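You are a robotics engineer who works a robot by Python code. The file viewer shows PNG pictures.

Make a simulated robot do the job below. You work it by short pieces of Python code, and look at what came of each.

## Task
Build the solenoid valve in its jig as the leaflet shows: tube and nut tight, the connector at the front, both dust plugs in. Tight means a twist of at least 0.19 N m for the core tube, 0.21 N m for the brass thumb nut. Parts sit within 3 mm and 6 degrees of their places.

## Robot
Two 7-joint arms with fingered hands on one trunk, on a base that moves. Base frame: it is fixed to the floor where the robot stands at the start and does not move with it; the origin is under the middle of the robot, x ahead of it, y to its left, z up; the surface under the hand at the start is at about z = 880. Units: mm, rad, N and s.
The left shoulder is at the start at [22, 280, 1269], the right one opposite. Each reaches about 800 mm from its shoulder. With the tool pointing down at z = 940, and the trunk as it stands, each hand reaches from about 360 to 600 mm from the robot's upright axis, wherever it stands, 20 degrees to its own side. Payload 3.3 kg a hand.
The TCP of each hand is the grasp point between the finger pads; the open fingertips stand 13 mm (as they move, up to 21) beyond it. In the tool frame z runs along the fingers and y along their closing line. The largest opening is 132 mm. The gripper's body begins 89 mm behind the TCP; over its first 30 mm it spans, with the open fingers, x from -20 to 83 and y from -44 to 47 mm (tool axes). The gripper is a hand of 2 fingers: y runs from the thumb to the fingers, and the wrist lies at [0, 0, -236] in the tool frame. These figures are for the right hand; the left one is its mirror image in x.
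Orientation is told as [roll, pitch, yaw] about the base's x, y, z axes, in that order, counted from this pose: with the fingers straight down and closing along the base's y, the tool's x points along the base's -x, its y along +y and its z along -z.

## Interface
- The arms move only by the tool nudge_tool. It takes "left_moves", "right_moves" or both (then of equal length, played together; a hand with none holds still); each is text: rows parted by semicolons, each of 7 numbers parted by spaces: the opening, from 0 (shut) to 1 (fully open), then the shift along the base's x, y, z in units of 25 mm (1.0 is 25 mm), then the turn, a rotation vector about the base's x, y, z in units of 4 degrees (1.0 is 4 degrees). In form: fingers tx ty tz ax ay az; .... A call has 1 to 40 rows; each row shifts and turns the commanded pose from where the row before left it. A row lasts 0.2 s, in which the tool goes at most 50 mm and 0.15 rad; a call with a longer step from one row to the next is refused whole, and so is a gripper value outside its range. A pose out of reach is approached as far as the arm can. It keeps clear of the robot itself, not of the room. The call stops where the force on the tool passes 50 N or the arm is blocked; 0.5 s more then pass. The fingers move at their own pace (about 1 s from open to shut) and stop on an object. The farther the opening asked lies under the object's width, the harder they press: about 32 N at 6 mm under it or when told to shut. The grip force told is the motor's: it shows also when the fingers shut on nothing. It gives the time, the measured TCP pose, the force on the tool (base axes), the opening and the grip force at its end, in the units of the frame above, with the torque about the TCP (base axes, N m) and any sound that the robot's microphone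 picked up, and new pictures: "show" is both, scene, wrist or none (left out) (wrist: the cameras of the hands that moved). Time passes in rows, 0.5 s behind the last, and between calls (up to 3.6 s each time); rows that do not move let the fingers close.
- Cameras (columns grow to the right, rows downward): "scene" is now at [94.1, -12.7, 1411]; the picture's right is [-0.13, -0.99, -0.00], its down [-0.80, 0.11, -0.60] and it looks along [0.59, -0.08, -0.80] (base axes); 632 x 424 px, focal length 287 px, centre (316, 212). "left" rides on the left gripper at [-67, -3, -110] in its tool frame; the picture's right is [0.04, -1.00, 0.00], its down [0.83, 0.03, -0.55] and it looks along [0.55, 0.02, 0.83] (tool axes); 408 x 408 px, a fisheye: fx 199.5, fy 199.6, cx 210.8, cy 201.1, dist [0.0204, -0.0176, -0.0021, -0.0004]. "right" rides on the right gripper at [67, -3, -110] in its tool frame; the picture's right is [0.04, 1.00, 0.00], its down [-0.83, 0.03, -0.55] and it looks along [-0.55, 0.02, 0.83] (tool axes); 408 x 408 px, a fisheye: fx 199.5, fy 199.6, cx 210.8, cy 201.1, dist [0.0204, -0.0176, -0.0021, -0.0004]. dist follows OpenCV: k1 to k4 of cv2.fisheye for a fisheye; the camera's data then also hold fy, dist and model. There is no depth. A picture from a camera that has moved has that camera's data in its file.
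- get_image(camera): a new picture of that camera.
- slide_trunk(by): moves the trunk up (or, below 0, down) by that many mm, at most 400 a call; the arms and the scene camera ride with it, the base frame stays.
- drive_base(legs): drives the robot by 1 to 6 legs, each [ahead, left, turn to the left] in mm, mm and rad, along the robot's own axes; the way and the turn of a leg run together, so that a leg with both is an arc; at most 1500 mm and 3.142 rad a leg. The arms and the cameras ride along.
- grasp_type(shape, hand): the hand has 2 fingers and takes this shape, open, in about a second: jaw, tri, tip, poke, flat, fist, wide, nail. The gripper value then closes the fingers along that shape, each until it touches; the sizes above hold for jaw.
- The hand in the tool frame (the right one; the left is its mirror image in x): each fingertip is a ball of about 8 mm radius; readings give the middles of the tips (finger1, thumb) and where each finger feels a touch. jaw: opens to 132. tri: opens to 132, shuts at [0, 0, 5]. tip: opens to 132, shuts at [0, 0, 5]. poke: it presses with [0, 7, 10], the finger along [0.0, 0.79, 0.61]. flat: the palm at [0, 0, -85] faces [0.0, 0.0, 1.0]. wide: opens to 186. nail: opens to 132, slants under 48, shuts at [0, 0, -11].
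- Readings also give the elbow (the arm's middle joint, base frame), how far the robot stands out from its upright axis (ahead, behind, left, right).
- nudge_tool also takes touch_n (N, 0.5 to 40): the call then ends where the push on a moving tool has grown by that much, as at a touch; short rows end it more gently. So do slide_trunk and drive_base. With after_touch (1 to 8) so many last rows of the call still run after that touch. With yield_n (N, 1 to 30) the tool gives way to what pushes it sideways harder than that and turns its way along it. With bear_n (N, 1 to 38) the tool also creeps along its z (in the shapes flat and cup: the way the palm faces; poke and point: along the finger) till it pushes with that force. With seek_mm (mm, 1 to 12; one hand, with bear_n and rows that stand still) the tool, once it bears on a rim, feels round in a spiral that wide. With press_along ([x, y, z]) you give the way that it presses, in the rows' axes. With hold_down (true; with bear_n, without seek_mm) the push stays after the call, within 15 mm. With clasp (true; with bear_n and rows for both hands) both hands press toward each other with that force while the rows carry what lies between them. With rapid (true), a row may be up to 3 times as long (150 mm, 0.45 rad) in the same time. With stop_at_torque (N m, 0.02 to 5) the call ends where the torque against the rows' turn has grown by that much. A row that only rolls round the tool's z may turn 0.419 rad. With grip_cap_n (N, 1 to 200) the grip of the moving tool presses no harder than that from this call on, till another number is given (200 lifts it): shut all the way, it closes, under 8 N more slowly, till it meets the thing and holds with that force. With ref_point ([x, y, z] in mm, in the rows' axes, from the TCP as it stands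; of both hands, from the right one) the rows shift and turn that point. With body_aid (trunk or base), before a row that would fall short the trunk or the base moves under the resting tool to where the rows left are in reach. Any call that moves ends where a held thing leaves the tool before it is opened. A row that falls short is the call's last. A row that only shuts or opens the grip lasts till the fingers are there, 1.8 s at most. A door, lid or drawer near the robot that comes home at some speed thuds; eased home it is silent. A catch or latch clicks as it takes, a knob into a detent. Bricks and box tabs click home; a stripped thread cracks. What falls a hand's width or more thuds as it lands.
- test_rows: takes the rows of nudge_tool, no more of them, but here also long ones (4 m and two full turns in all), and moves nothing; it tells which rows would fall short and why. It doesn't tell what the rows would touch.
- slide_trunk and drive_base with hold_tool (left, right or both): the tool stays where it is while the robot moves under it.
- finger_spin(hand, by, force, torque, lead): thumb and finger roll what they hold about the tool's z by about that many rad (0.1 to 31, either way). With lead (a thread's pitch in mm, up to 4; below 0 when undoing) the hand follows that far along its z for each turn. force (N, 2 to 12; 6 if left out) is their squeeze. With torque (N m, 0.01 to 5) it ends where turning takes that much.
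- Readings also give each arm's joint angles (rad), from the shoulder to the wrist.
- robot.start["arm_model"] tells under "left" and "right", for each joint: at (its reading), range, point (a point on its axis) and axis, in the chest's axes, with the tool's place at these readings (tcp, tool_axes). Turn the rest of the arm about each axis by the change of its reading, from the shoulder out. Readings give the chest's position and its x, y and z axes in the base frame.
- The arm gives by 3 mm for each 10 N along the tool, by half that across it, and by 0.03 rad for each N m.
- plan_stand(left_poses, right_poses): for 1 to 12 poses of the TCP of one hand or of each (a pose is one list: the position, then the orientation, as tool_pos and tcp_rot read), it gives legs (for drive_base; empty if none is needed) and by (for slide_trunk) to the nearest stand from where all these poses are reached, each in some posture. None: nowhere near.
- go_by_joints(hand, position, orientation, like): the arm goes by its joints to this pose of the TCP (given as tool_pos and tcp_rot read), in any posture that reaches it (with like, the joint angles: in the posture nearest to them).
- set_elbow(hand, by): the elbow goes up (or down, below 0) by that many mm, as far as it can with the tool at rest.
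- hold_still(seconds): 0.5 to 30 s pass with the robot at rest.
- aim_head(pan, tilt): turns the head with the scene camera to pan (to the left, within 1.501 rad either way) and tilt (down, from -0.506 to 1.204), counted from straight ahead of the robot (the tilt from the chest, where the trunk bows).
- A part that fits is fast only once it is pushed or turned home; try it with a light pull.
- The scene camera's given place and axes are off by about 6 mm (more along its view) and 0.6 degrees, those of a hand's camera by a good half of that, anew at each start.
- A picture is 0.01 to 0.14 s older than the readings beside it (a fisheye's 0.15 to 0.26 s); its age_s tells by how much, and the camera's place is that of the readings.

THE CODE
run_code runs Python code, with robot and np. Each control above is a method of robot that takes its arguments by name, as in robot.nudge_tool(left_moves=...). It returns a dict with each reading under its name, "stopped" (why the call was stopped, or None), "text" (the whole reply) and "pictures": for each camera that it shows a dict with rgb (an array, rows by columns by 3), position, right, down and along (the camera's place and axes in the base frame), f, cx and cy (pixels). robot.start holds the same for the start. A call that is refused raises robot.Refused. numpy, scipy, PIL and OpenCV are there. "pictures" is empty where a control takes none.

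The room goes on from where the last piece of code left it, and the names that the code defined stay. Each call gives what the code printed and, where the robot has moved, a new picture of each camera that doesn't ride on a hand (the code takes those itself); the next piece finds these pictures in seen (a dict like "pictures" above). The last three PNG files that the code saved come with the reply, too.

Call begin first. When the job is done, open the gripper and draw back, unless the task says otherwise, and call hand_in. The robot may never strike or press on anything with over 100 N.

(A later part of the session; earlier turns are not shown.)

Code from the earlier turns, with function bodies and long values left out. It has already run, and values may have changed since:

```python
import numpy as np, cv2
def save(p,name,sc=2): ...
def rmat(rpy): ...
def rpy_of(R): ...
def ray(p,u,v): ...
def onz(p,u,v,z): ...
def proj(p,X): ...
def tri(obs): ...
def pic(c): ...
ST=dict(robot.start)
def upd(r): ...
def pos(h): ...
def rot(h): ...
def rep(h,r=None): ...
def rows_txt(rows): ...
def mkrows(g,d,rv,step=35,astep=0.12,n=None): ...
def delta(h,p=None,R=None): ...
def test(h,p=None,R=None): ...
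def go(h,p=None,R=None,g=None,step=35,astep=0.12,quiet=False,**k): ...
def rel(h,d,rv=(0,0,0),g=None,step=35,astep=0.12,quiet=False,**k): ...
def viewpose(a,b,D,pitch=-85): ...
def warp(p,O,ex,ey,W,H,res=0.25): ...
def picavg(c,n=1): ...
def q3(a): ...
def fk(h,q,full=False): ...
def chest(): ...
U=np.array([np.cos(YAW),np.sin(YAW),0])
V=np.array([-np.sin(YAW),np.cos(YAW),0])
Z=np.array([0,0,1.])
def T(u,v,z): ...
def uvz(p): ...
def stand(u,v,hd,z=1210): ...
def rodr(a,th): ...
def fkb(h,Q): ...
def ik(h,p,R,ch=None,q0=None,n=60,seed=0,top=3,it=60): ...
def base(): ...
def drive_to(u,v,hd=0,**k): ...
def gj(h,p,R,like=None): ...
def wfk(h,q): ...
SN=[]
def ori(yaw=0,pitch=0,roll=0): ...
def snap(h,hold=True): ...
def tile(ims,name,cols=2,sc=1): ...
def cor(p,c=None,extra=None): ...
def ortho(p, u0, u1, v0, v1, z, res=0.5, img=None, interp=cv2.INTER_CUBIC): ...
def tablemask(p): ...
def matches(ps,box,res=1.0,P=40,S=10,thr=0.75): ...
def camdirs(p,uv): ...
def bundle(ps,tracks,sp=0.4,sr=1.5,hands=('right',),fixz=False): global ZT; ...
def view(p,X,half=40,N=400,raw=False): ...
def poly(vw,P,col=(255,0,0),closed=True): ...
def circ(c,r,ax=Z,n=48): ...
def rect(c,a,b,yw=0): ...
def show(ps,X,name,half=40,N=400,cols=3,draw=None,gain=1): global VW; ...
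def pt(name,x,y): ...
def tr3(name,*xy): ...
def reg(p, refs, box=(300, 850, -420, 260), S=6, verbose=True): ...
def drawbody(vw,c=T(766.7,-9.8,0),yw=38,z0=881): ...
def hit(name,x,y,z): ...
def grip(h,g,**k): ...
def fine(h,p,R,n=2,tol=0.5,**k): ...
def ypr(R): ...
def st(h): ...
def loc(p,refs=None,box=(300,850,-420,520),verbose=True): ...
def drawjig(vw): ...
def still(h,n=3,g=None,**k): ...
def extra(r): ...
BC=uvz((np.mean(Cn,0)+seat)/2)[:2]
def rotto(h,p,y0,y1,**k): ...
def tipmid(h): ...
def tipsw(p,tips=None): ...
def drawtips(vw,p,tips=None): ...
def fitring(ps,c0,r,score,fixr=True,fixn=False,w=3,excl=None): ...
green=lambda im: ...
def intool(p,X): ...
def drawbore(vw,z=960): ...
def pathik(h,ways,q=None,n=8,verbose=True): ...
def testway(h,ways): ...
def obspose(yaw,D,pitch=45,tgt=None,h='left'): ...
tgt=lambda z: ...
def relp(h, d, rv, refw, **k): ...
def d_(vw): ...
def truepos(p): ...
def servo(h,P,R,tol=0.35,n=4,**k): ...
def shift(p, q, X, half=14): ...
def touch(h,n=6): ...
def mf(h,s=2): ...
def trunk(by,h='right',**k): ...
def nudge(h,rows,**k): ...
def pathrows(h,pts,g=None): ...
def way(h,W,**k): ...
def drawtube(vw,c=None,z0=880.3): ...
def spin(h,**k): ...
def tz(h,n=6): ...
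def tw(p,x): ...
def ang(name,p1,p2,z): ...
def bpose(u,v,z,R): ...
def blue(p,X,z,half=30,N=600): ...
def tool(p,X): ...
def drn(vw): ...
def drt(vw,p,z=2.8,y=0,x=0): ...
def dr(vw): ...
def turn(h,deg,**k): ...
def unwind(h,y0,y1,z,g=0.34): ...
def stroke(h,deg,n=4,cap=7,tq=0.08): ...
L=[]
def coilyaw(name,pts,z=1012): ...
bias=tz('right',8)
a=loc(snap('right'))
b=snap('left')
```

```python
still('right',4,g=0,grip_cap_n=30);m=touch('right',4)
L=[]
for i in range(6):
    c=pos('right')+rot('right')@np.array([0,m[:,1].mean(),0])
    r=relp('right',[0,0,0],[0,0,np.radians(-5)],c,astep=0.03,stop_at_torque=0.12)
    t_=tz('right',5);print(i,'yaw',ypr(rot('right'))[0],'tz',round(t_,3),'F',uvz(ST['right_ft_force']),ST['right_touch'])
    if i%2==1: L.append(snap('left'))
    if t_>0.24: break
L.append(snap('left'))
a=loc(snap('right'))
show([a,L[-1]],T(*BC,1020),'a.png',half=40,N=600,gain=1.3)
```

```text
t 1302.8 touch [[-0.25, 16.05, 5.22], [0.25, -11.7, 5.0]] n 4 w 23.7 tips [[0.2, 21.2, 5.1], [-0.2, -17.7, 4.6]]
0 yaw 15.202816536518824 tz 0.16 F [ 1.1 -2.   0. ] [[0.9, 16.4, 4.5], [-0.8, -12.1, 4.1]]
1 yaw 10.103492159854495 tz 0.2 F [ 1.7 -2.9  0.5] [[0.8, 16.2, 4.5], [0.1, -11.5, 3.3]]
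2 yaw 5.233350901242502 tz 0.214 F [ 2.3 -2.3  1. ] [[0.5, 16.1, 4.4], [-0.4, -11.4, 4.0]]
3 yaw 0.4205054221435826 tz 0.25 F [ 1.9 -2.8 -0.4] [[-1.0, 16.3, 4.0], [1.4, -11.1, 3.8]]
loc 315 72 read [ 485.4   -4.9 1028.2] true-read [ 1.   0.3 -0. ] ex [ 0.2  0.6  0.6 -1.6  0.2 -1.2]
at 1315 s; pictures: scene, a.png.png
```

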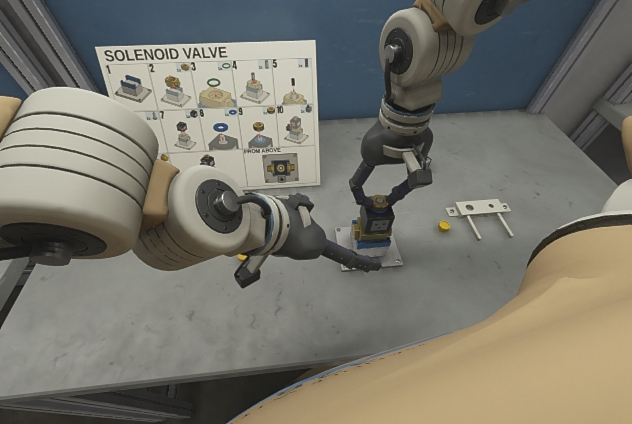

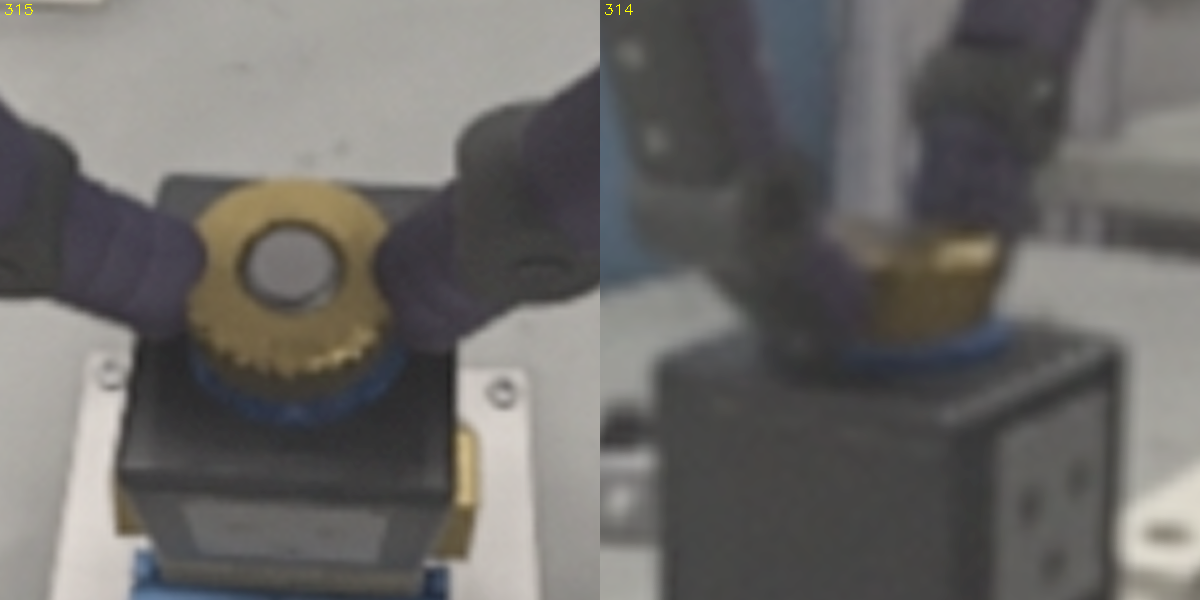

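```python
for i in range(3):
    c=pos('right')+rot('right')@np.array([0,2.3,0])
    r=relp('right',[0,0,0],[0,0,np.radians(-4)],c,astep=0.03,stop_at_torque=0.12)
    t_=tz('right',6);print(i,'yaw',ypr(rot('right'))[0],'tz',round(t_,3),'F',uvz(ST['right_ft_force']),ST['right_touch'],r.get('sound'))
    if t_>0.28: break
print(r['text'][-600:])
grip('right',0.4);still('right',2);print('bias',tz('right',6))
rel('right',45*Z,step=10,quiet=True);st('right')
a=loc(snap('right'));b=loc(snap('left'))
show([a,b],T(*BC,1005),'a.png',half=50,N=700,gain=1.3)
```

```text
0 yaw -3.59019914377218 tz 0.3 F [ 2.5 -3.7 -0.1] [[-1.7, 16.3, 5.9], [0.3, -11.9, 3.6]] None
ce: 29.8
right_shape: tip
right_fingertips: [[-0.3, 19.4, 4.1], [-0.1, -15.9, 3.9]]
right_touch: [[-0.8, 16.2, 5.9], [0.4, -11.6, 3.9]]
right_joint angles: [2.258, 0.82, -2.023, 2.396, -1.286, 0.347, 2.019]
right_elbow: [392.2, -357.5, 1376.9]
right joints allow a turn about the tool's z of: [0.873, -4.887]
trunk travel left (down, up): [-531.0, 230.0]
robot x, y, heading: [148.1, 99.0, 0.099]
stands out: [370.0, 310.0, 338.0, 549.0]
chest position: [153.0, 94.1, 1249.8]
chest axes: [[0.9953, 0.0956, -0.017], [-0.0956, 0.9954, 0.0025], [0.0172, -0.0009, 0.9999]]
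head pan, tilt: [-0.548, 0.901]
right w 53.8 gf 0.1 tips [[-0.2, 35.6, 4.8], [0.4, -35.0, 3.2]] F [1.5, -0.8, -0.4] None
bias 0.0016666666666666668
right t 1323.3 uvz [ 484.6   -5.1 1074.1] ypr [-3.8  0.5  0.2] F [-0.3  0.1  0.1] T [ 16.  16. -10.] w 53.8 gf 0.1 
loc 316 54 read [ 484.3   -5.1 1074. ] true-read [ 0.5  0.3 -0.1] ex [ 0.3  0.2  0.4 -1.1 -0.  -0.4]
loc 317 25 read [ 427.1   79.7 1040.8] true-read [-1.   0.4 -0.6] ex [-0.6 -0.7 -0.8  0.2 -0.  -1.6]
at 1324 s; pictures: scene, a.png.png
```

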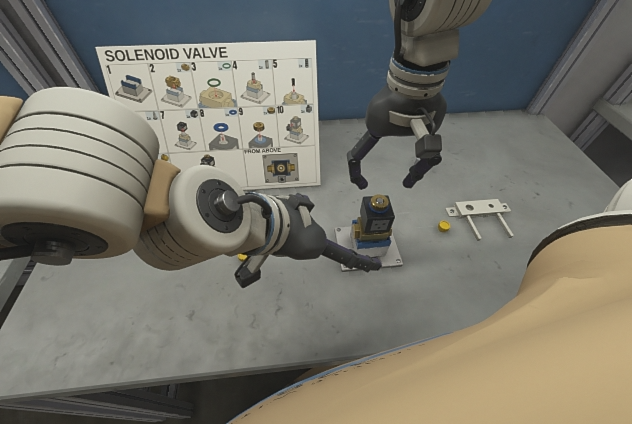

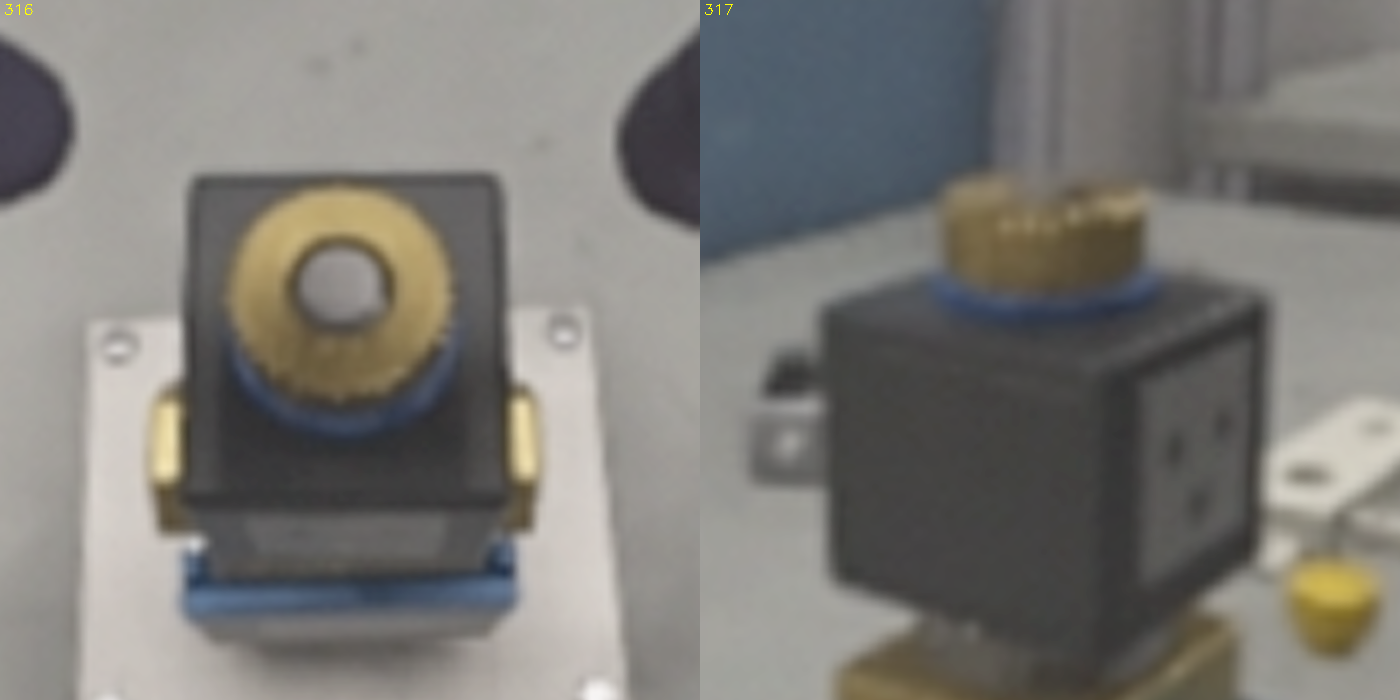

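```python
coilyaw('a.png',[(191,174),(182,500),(512,503),(502,174),(191,174)])
p_,R_=obspose(140,120,44,T(460,-4.5,1005));print(uvz(p_))
testway('left',[(p_,R_)])
testway('right',[(T(420,-10,1074),ori(0,0)),(T(420,-10,1010),ori(0,-15))])
print(ST['left_joint angles'],uvz(ST['left_elbow']))
```

```text
[[-1.4, 47.8], [-2.8, 43.6], [-2.8, 48.2], [-2.2, 44.8]] [489.6   0.2]
[ 368.1   72.6 1005. ]
left hand would fall short: row 2 (row 2: the arm would meet the robot's body; short by 32.0 mm and 0.122 rad; the last pose is in reach with the trunk moved by 150.0 mm; with body_aid the robot looks for a place from which the rows are in reach)
left fingertips at the last pose, as now bent (base frame): [[309.0, -96.0, 1000.0], [437.0, -20.0, 1000.0]]
right hand would fall short: row 1, 2, 3 (row 1: joint 4 at its end (1 is at the shoulder); short by 28.0 mm and 0.035 rad; the last pose is in reach with the trunk moved by -200.0 mm; with body_aid the robot looks for a place from which the rows are in reach)
right fingertips at the last pose, as now bent (base frame): [[406.0, -119.0, 1004.0], [382.0, -184.0, 1005.0]]
[1.841, -0.183, -1.742, 1.859, -0.674, -0.291, 0.609] [ 288.4  445.2 1316. ]
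at 1324 s; pictures: scene
```

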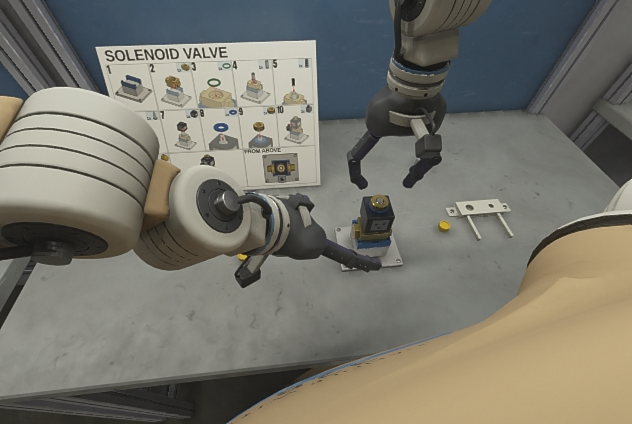

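```python
KC=np.array([704.5,-192.4]);Rk=ori(-62,0)
testway('right',[(T(600,-100,1070),ori(-30,0)),(T(*KC,960),Rk),(T(*KC,900),Rk)])
way('right',[(T(600,-100,1070),ori(-30,0)),(T(*KC,960),Rk)],g=0.36)
go('right',T(*KC,903),Rk,step=12,touch_n=3,quiet=True);fine('right',T(*KC,900.5),Rk)
a=loc(snap('right'))
def drk(vw):
    drawtips(vw,a);c=a['tp']+a['dT'];c[2]=906
    poly(vw,rect(c-a['tR'][:,0]*2.8,23.4,26.5,-62));c[2]=921;poly(vw,circ(c,7))
show([a],T(*KC,900),'a.png',half=40,N=700,draw=drk,gain=1.3)
```

```text
every row is in reach
right fingertips at the last pose, as now bent (base frame): [[635.0, -413.0, 894.0], [566.0, -423.0, 895.0]]
right t 1327.5 uvz [ 705.2 -192.5  961.4] ypr [-62.1  -0.1  -0.1] F [-0.6 -0.   0.5] T [ 22.  29. -50.] w 47.4 gf 0.0 
right t 1331.6 uvz [ 705.4 -190.   902.6] ypr [-62.    0.4   0.3] F [ 0.7  0.2 -0.5] T [ 3. -9.  0.] w 47.4 gf 0.1 
loc 318 7 read [ 705.3 -190.2  902.7] true-read [-1.2 -0.  -0.6] ex [-0.9 -0.6  0.2  1.6 -1.5 -0.2]
at 1332 s; pictures: scene, a.png.png
```

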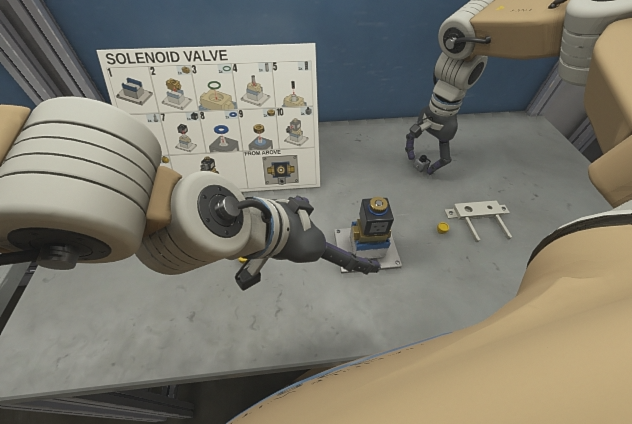

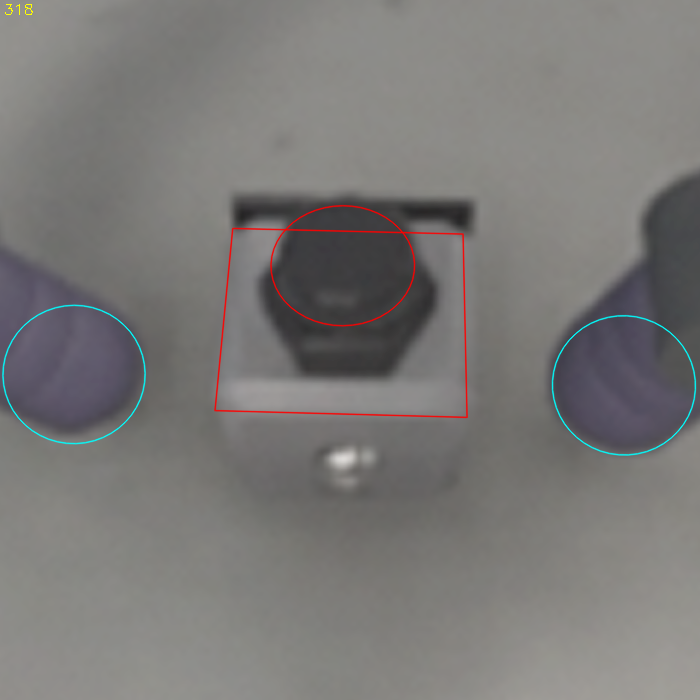

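```python
rel('right',rot('right')@np.array([-0.8,-0.5,0])-2.3*Z,quiet=True);st('right')
still('right',5,g=0,grip_cap_n=12);still('right',3,g=0,grip_cap_n=32);touch('right',4);st('right')
a=snap('right');KP=dict(tp=a['tp'],tR=a['tR'])
rel('right',30*Z,step=8,quiet=True);touch('right',3)
b=snap('right')
VW1=[view(q,tw(q,[0,0,0]),35,600) for q in (a,b)];tile(VW1,'a.png',2);print(uvz(a['tp']))
```

```text
right t 1333.1 uvz [ 704.4 -191.5  899.6] ypr [-62.    0.4   0.3] F [ 0.2 -0.2 -0.2] T [ 16. -16.   0.] w 47.4 gf 0.0 
t 1336.8 touch [[-0.05, 15.15, 3.92], [0.3, -12.98, 4.05]] n 4 w 24.7 tips [[-0.1, 20.7, 4.0], [-0.4, -18.2, 4.1]]
right t 1336.8 uvz [ 704.5 -191.5  899.3] ypr [-62.    0.4   0.3] F [-0.   0.6  0.2] T [ 3. 22. 40.] w 24.7 gf 32.0 
t 1339.4 touch [[0.1, 15.13, 3.7], [0.3, -13.23, 3.63]] n 3 w 24.7 tips [[-0.1, 20.7, 4.0], [-0.4, -18.2, 4.1]]
[ 704.5 -191.5  899.3]
at 1340 s; pictures: scene, a.png.png
```

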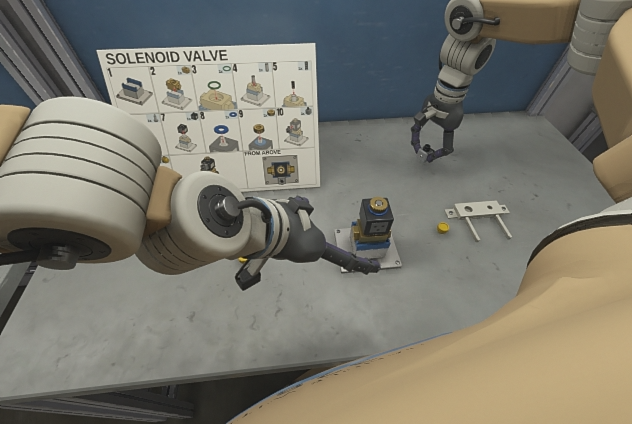

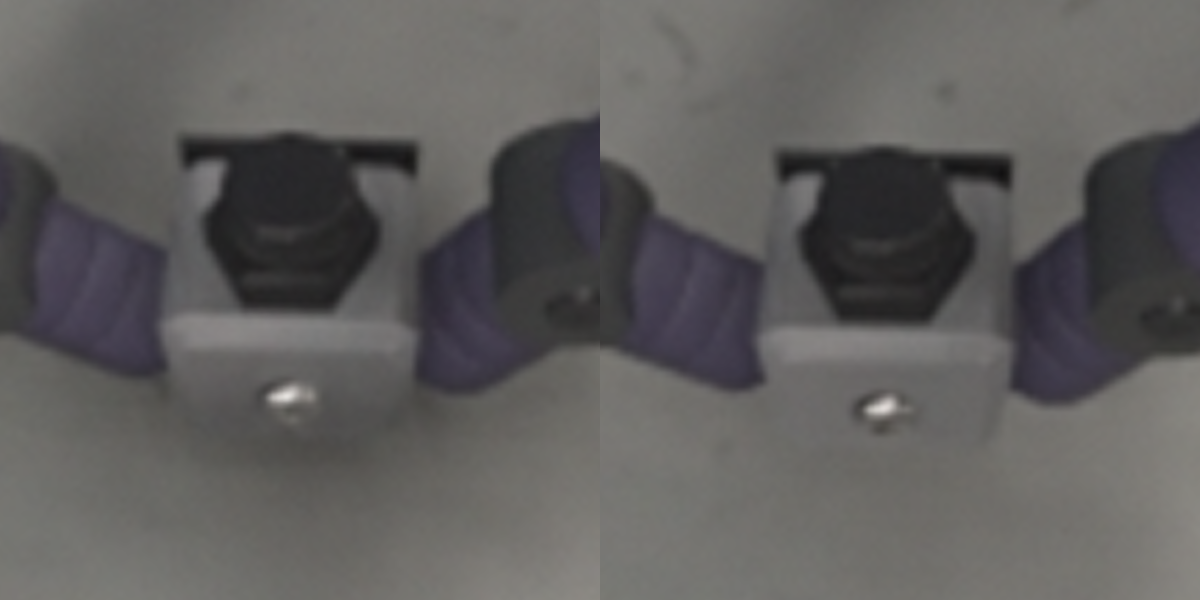

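```python
way('right',[(T(700,-190,1000),Rk),(T(620,-60,1080),ori(20,0))],step=25)
way('left',[(T(410,140,1075),ori(125,44)),(T(380,330,1085),ori(120,35))])
drive_to(55,70,0)
upd(robot.aim_head(pan=-0.1,tilt=0.9))
st('right');st('left');touch('right',2)
testway('right',[(T(410,-4.5,1060),ori(-2,0)),(T(410,-4.5,995),ori(-2,0)),(T(445,-4.5,995),ori(-2,0))])
p_,R_=obspose(150,70,44,T(460,-4.5,1000));print(uvz(p_));testway('left',[(p_,R_)])
p_,R_=obspose(95,90,44,T(450,-4.5,985));print(uvz(p_));testway('left',[(p_,R_)])
```

```text
right t 1343.9 uvz [ 618.9  -58.5 1079.4] ypr [20.2 -0.2 -0.5] F [ 0.7 -0.3 -0.2] T [-13.   6. -30.] w 24.6 gf 32.1 
left t 1346.7 uvz [ 379.4  330.6 1083.8] ypr [120.3  35.1   0.3] F [-0.5  0.8  0.2] T [-9. -3.  0.] w 131.3 gf 0.1 
base [48.6 64.2] -0.3 None
right t 1350.9 uvz [ 432.9 -332.1 1080.1] ypr [-5.2 -0.1 -0.5] F [-0.1  0.2 -0.7] T [ 16. -16.  30.] w 24.7 gf 31.9 
left t 1350.9 uvz [ 384.   121.1 1083.2] ypr [95.1 35.1  0.3] F [ 0.3 -0.8 -0.1] T [-22.   3. -20.] w 131.3 gf 0.1 
t 1352.2 touch [[0.0, 14.95, 3.8], [-0.1, -13.25, 4.1]] n 2 w 24.7 tips [[0.0, 18.0, 3.2], [-0.4, -18.2, 4.1]]
every row is in reach
right fingertips at the last pose, as now bent (base frame): [[425.0, -134.0, 991.0], [412.0, -169.0, 991.0]]
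[ 399.4   30.5 1000. ]
every row is in reach
left fingertips at the last pose, as now bent (base frame): [[332.0, -155.0, 997.0], [445.0, -59.0, 997.0]]
[442.2  85.2 985. ]
every row is in reach
left fingertips at the last pose, as now bent (base frame): [[372.0, -52.0, 982.0], [516.0, -90.0, 982.0]]
at 1352 s; pictures: scene
```

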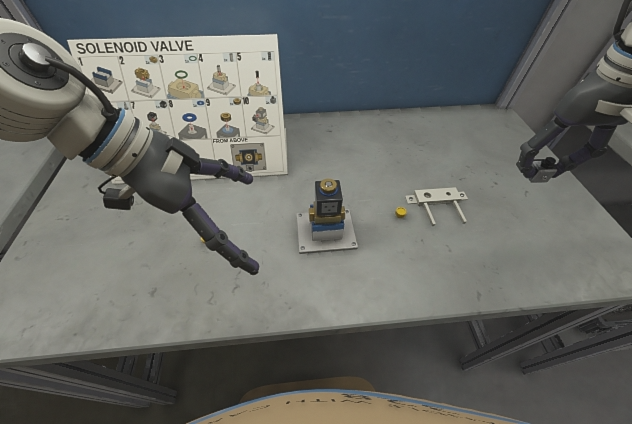

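```python
L=[]
for yw,D in ((150,55),(120,70)):
    p_,R_=obspose(yw,D,44,T(460,-4.5,985))
    go('left',p_+40*Z,R_,quiet=True);go('left',p_,R_,quiet=True);st('left');L.append(loc(snap('left')))
p_,R_=obspose(92,85,44,T(452,-4.5,975));go('left',p_,R_,quiet=True);st('left');L.append(loc(snap('left')))
way('right',[(T(415,-100,1060),ori(-2,0)),(T(420,-4.5,1045),ori(-2,0))],step=25)
L.append(loc(snap('right')))
show(L,T(460,-4.5,990),'a.png',half=28,N=560,cols=2,gain=1.5)
```

```text
left t 1355.5 uvz [412.2  24.9 982.7] ypr [150.4  44.1   0.3] F [-0.6  0.1 -0.4] T [-1. 32. 10.] w 131.3 gf 0.1 
loc 321 23 read [412.2  24.9 982.8] true-read [-0.   0.8 -0.3] ex [ 0.4 -0.4 -0.3  0.2  1.5  0.2]
left t 1358.6 uvz [425.5  54.9 987.1] ypr [119.8  44.3  -0.1] F [-0.3  0.1 -0.1] T [ 6. 44.  0.] w 131.3 gf 0.1 
loc 322 29 read [425.5  55.  987.3] true-read [-1.   0.7  0.1] ex [-0.7 -0.4 -1.1 -1.7  1.2 -0.3]
left t 1360.8 uvz [449.9  80.2 973.3] ypr [92.2 43.9 -0.1] F [-0.3 -0.3 -0.8] T [  3.  22. -40.] w 131.3 gf 0.0 
loc 323 15 read [450.1  80.1 973.3] true-read [-0.6  0.6 -0.3] ex [-0.4 -0.3 -0.5  0.7 -1.2  0.2]
right t 1365.9 uvz [ 419.5   -6.4 1045.4] ypr [-1.8  0.  -0.1] F [ 0.3 -0.8 -0.7] T [-35.   9.  20.] w 24.6 gf 32.1 
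loc 324 15 read [ 419.6   -6.4 1045.5] true-read [ 1.1 -0.1  0.7] ex [-0.   1.1  0.  -2.2 -0.5  1. ]
at 1366 s; pictures: scene, a.png.png
```

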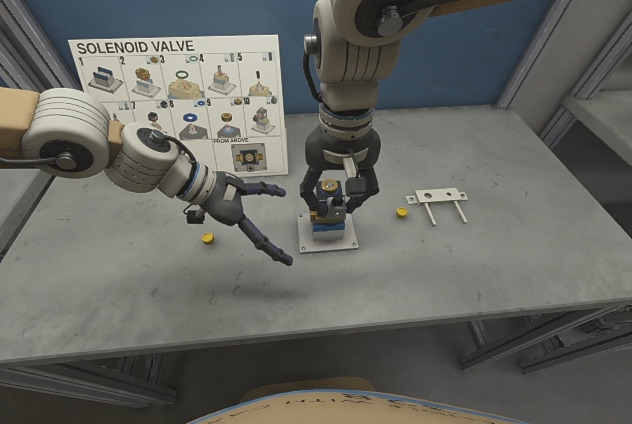

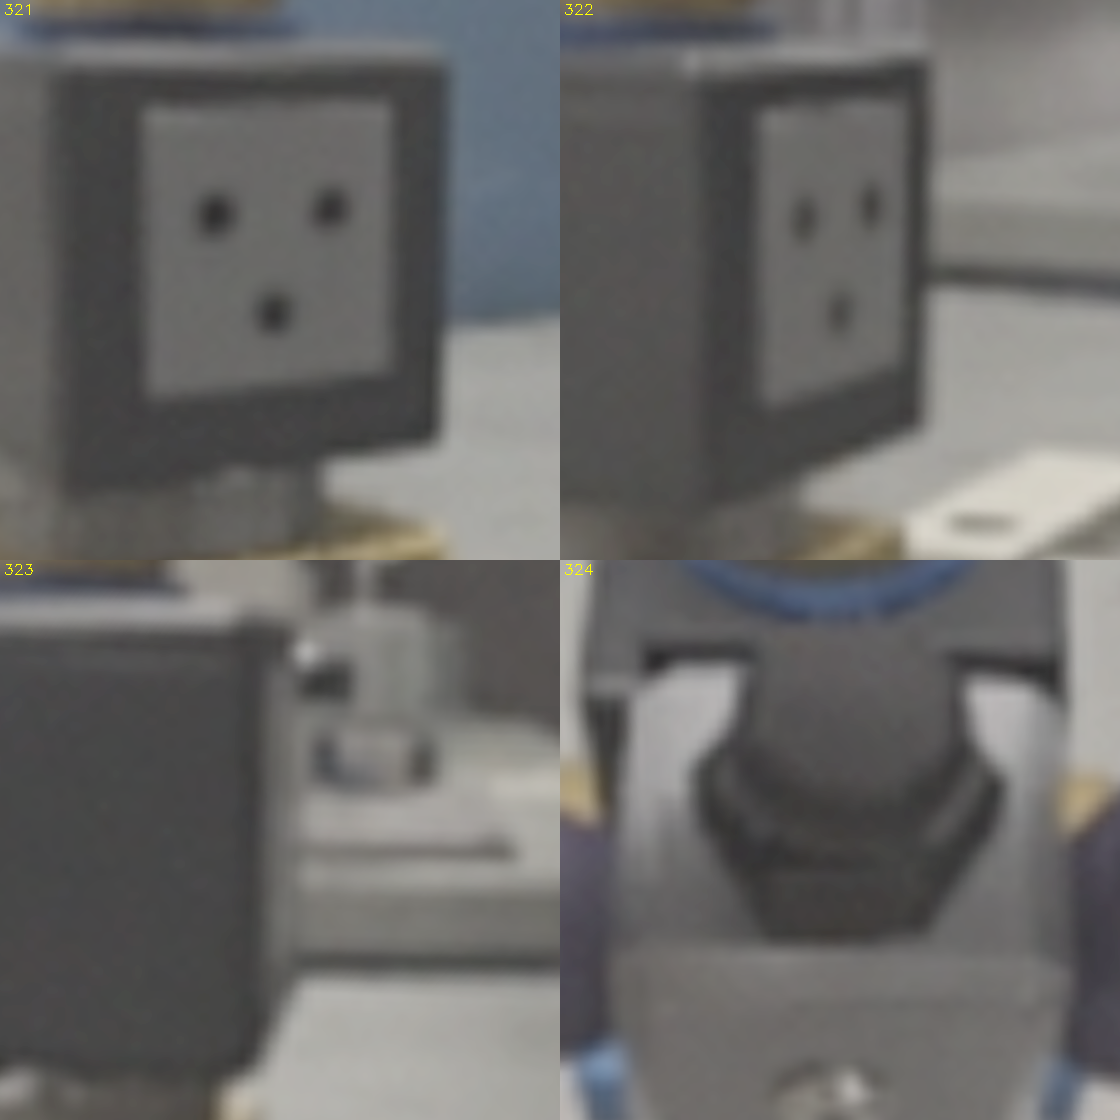

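```python
h1=tr3('a.png',(215,215),(803,218));h2=tr3('a.png',(330,208),(871,205));h3=tr3('a.png',(273,314),(838,313))
for xy in [((142,107),(755,108)),((393,101),(905,101)),((148,401),(762,410)),((391,372),(901,366))]: tr3('a.png',*xy)
HM=uvz((h1+h2)/2);print(HM)
p_,R_=obspose(108,85,44,T(455,-4.5,985));go('left',p_,R_,quiet=True);st('left')
Rk2=ori(-2.3,0)
go('right',T(420,HM[1]-0.3,1010),Rk2,step=15,quiet=True,touch_n=3)
fine('right',T(428,HM[1]-0.3,HM[2]+0.9),Rk2,step=6,touch_n=3)
a=loc(snap('right'));b=loc(snap('left'))
def drh(vw):
    for h_ in (h1,h2,h3): poly(vw,circ(h_,2,U));poly(vw,[h_,h_-12*(U*0.999-V*0.04)],(0,255,0),False)
show([a,b],T(452,-4,992),'b.png',half=35,N=700,gain=1.4,draw=drh)
```

```text
[460.1   2.9 997. ] err [ 0.  -0.2  0.   0.2]
[459.4 -10.1 997. ] err [ 0.  -0.3  0.   0.3]
[459.7  -3.5 986.8] err [ 0.  -0.7  0.   0.7]
[ 461.    10.4 1007.8] err [ 0.  -1.7  0.   1.7]
[ 459.4  -17.7 1007.4] err [-0.1  1.6  0.  -1.5]
[460.4  10.3 979.4] err [ 0.1 -1.2  0.1  1.2]
[459.9 -18.1 979.1] err [-0.1  1.3 -0.1 -1.3]
[459.7  -3.6 997. ]
left t 1368.0 uvz [427.7  72.8 984.4] ypr [108.3  44.1   0.3] F [-0.2  0.8  0.1] T [-19.  25.  10.] w 131.3 gf 0.1 
right t 1371.6 uvz [ 428.    -3.5 1000.3] ypr [-2.2  0.1  0.3] F [0.3 0.1 0.2] T [ 36. -40. -10.] w 24.6 gf 31.7 
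loc 325 12 read [ 427.9   -3.6 1000.5] true-read [ 0.2 -0.1  0.1] ex [-0.1  0.1  0.  -0.3 -0.2  0.5]
loc 326 12 read [427.8  72.9 984.4] true-read [-1.3  0.9 -1.3] ex [-0.9 -1.3 -0.9  1.6 -0.7 -1. ]
at 1373 s; pictures: scene, b.png.png
```

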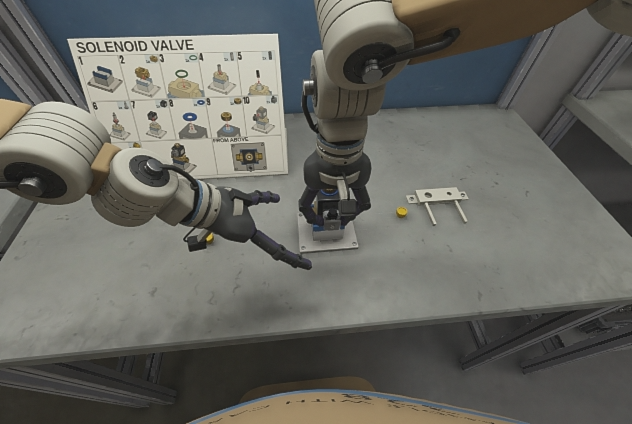

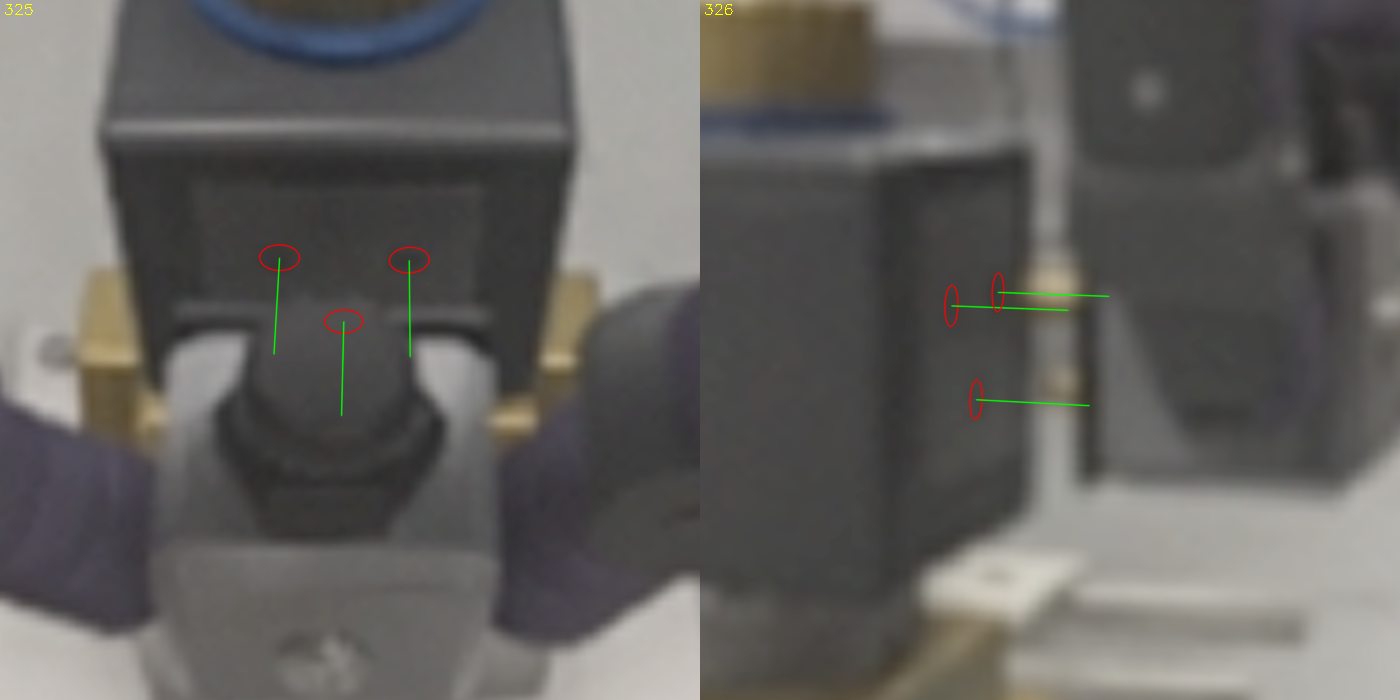

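```python
rel('right',3.5*U-0.8*V-2.4*Z,quiet=True,step=2);st('right')
a=loc(snap('right'));b=snap('left');b['ex']=SN[326]['ex']
show([a,b],T(455,-4,992),'b.png',half=25,N=700,gain=1.7)
show([a,b],T(455,-4,992),'c.png',half=25,N=700,gain=1.7,draw=drh)
```

```text
right t 1373.5 uvz [432.4  -4.8 997.6] ypr [-2.3  0.2  0.3] F [-0.8 -0.3  0.4] T [  1. -32. -40.] w 24.6 gf 32.0 
loc 327 18 read [432.2  -4.8 997.5] true-read [-0.1  0.1  0.6] ex [ 0.2  0.2 -0.6 -0.1 -0.4  1.6]
at 1375 s; pictures: scene, b.png.png, c.png.png
```

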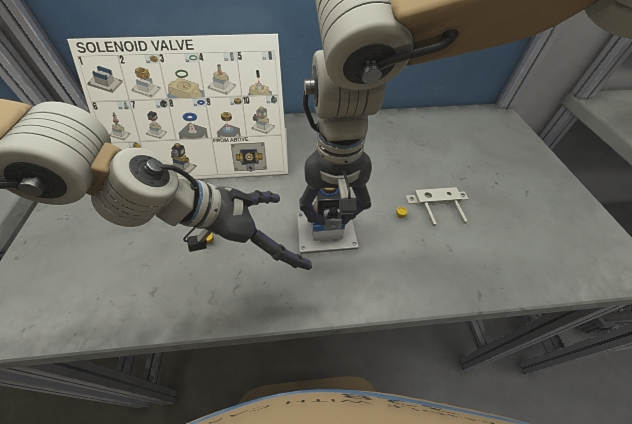

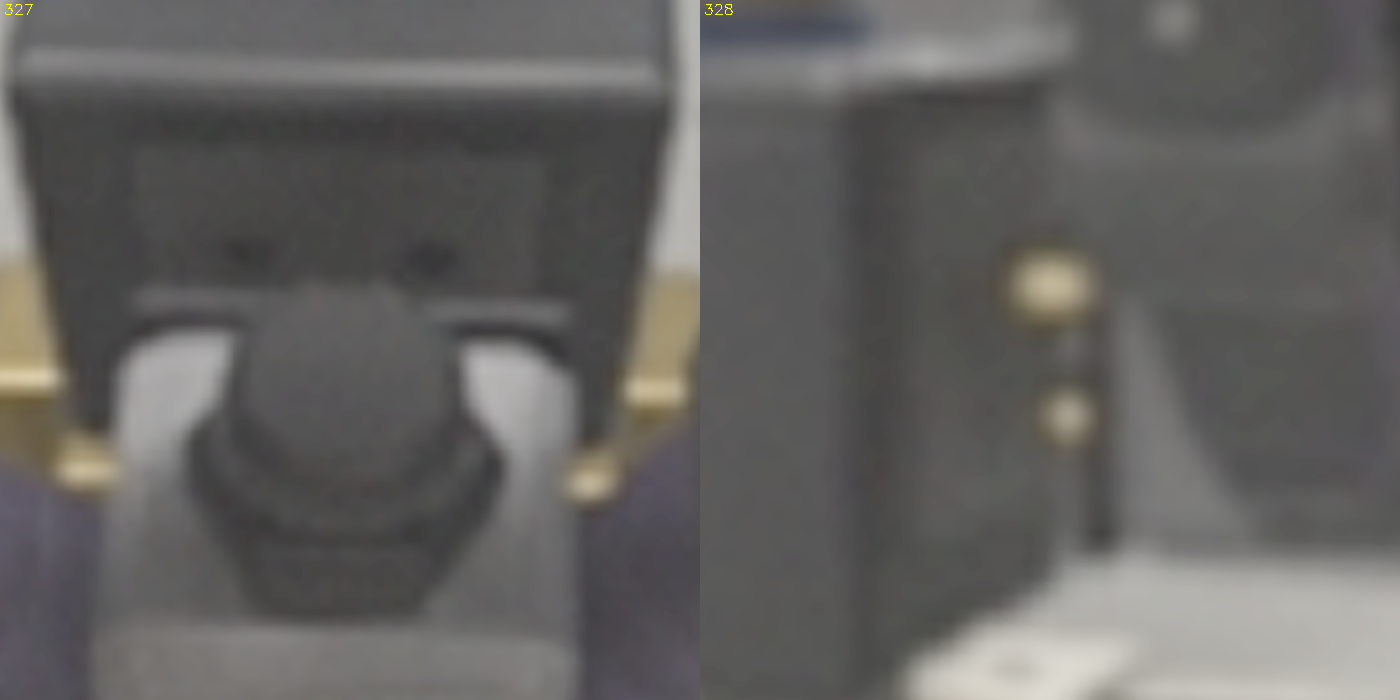

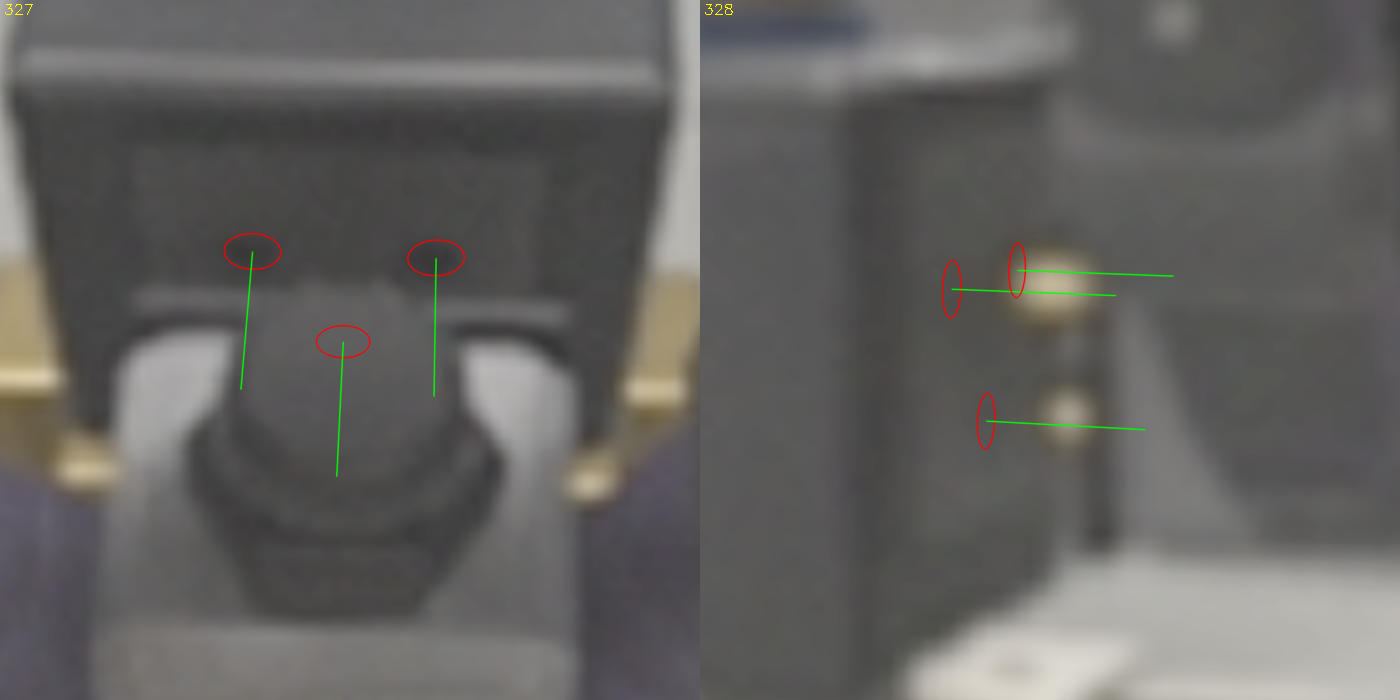

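```python
DK=U*np.cos(np.radians(-2.3))+V*np.sin(np.radians(-2.3))
rel('right',1.0*DK+0.9*V,quiet=True);st('right')
rel('right',8*DK,step=1,touch_n=4,quiet=True);st('right');mf('right',1)
a=loc(snap('right'));b=snap('left');b['ex']=SN[326]['ex']
show([a,b],T(455,-4,992),'b.png',half=25,N=700,gain=1.7)
```

```text
right t 1375.1 uvz [433.4  -2.8 997.7] ypr [-2.2  0.2  0.3] F [-0.2  0.2  0.2] T [9. 3. 0.] w 24.6 gf 31.7 
!! stopped in row 8 (right hand): the force on the tool changed by as much as was asked; the commanded pose now lies on the row's line, as far along as the tool got
right t 1377.2 uvz [437.3  -3.9 998.1] ypr [-2.2  0.1  0.3] F [-1.8 -0.4  1. ] T [-66. -23. -20.] w 24.5 gf 31.9 stopped in row 8 (right hand): the force on the tool changed by as much as was asked; the commanded pose now lies on the row's line, as far along as the tool got
mean F [-2.06, -0.01, 0.44]
loc 329 23 read [437.3  -3.9 998.1] true-read [ 0.5 -0.4 -0.2] ex [-0.4  0.2  0.4 -0.8 -0.4  0.6]
at 1379 s; pictures: scene, b.png.png
```

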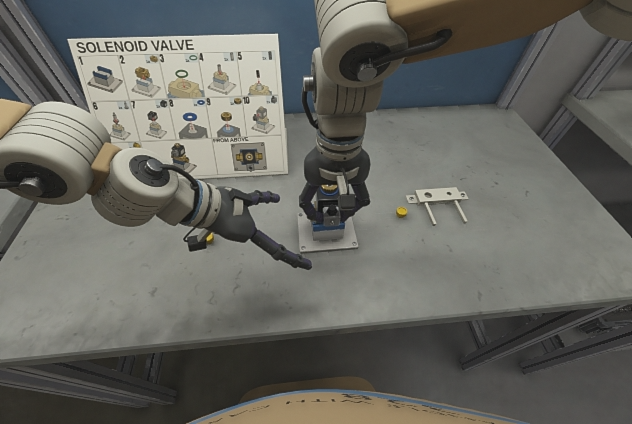

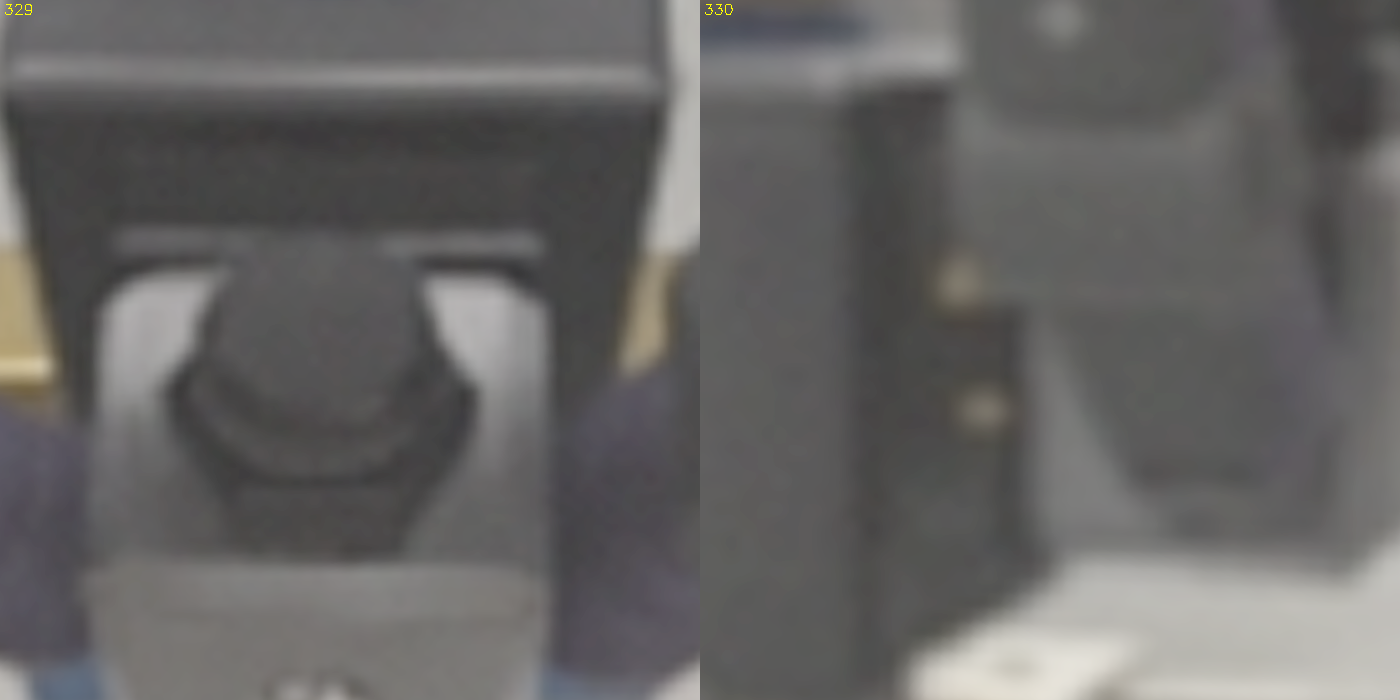

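```python
rel('right',-0.5*Z-0.3*V,quiet=True);st('right')
r=still('right',8,bear_n=8,press_along=[float(x) for x in DK]);st('right');extra(r);mf('right',1)
a=loc(snap('right'));b=snap('left');b['ex']=SN[326]['ex']
show([a,b],T(455,-4,992),'b.png',half=25,N=700,gain=1.7)
```

```text
right t 1379.8 uvz [437.   -4.4 997.3] ypr [-2.4  0.   0.3] F [-1.9  0.3  1.7] T [-25. -19.  10.] w 24.5 gf 32.0 
right t 1381.5 uvz [441.4  -5.1 997.6] ypr [-2.2  0.2  0.2] F [-5.6 -1.6  2.4] T [-34. -54.  10.] w 24.5 gf 32.2 
   | left_mean force: [-0.05, -0.23, 0.07]
   | right_mean force: [-4.35, 1.35, 1.45]
   | right_touch: [[-0.1, 15.5, 4.2], [0.3, -13.0, 4.0]]
mean F [-5.42, -0.72, 2.09]
loc 331 22 read [441.5  -5.2 997.6] true-read [1.2 0.1 0. ] ex [ 0.1  0.8  0.6 -1.7  0.1  0.4]
at 1384 s; pictures: scene, b.png.png
```

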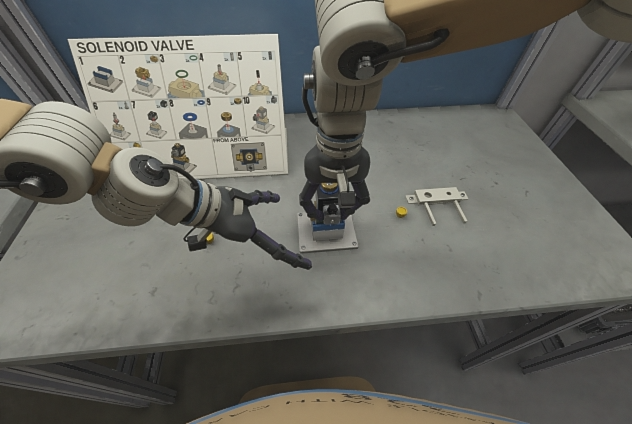

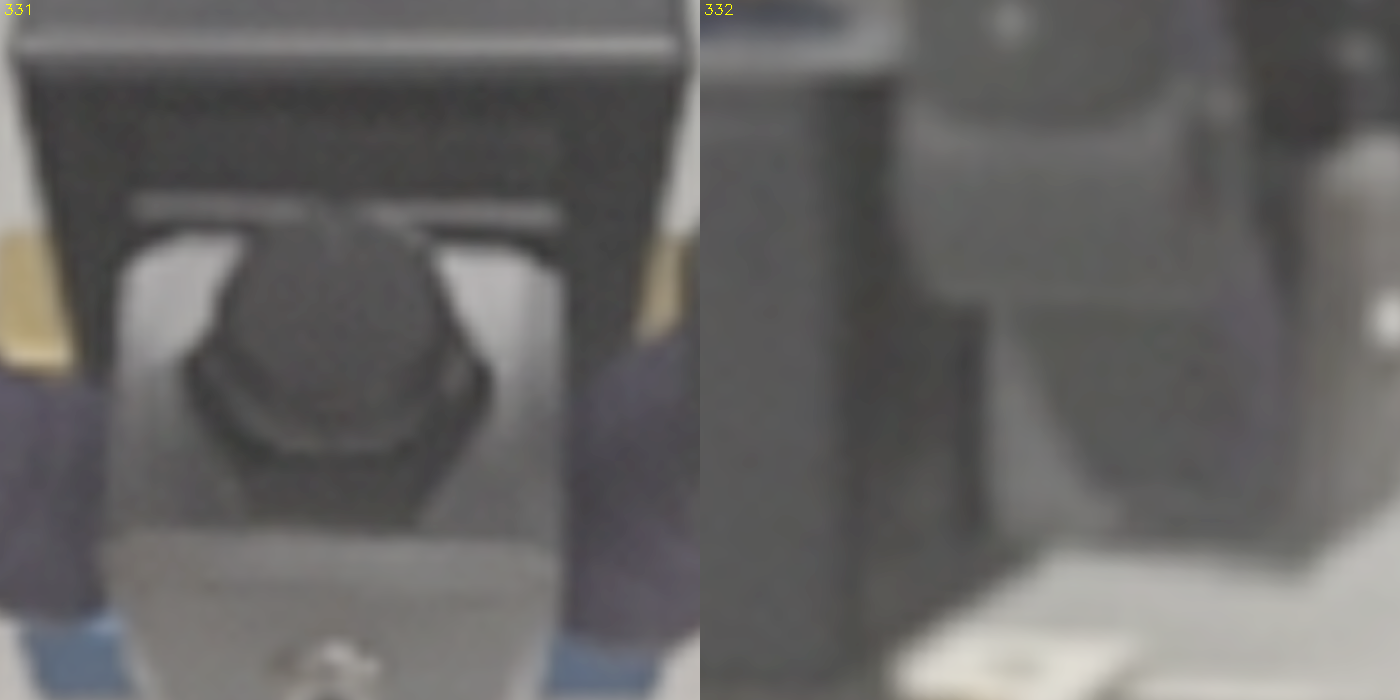

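```python
SN[330]['ex']=SN[326]['ex']
vs=[view(dict(SN[i],**{k:SN[326][k] for k in ('position','right','down','along','tp','tR')}),T(475,-4,975),60,700) for i in (326,332)]
for v_ in vs:
    v_['rgb']=(255*(v_['rgb']/255.)**(1/1.5)).astype(np.uint8)
    for x in range(0,700,100): cv2.line(v_['rgb'],(x,0),(x,700),(255,0,0),1);cv2.line(v_['rgb'],(0,x),(700,x),(255,0,0),1)
tile(vs,'a.png',2)
```

```text
at 1384 s; pictures: a.png.png
```

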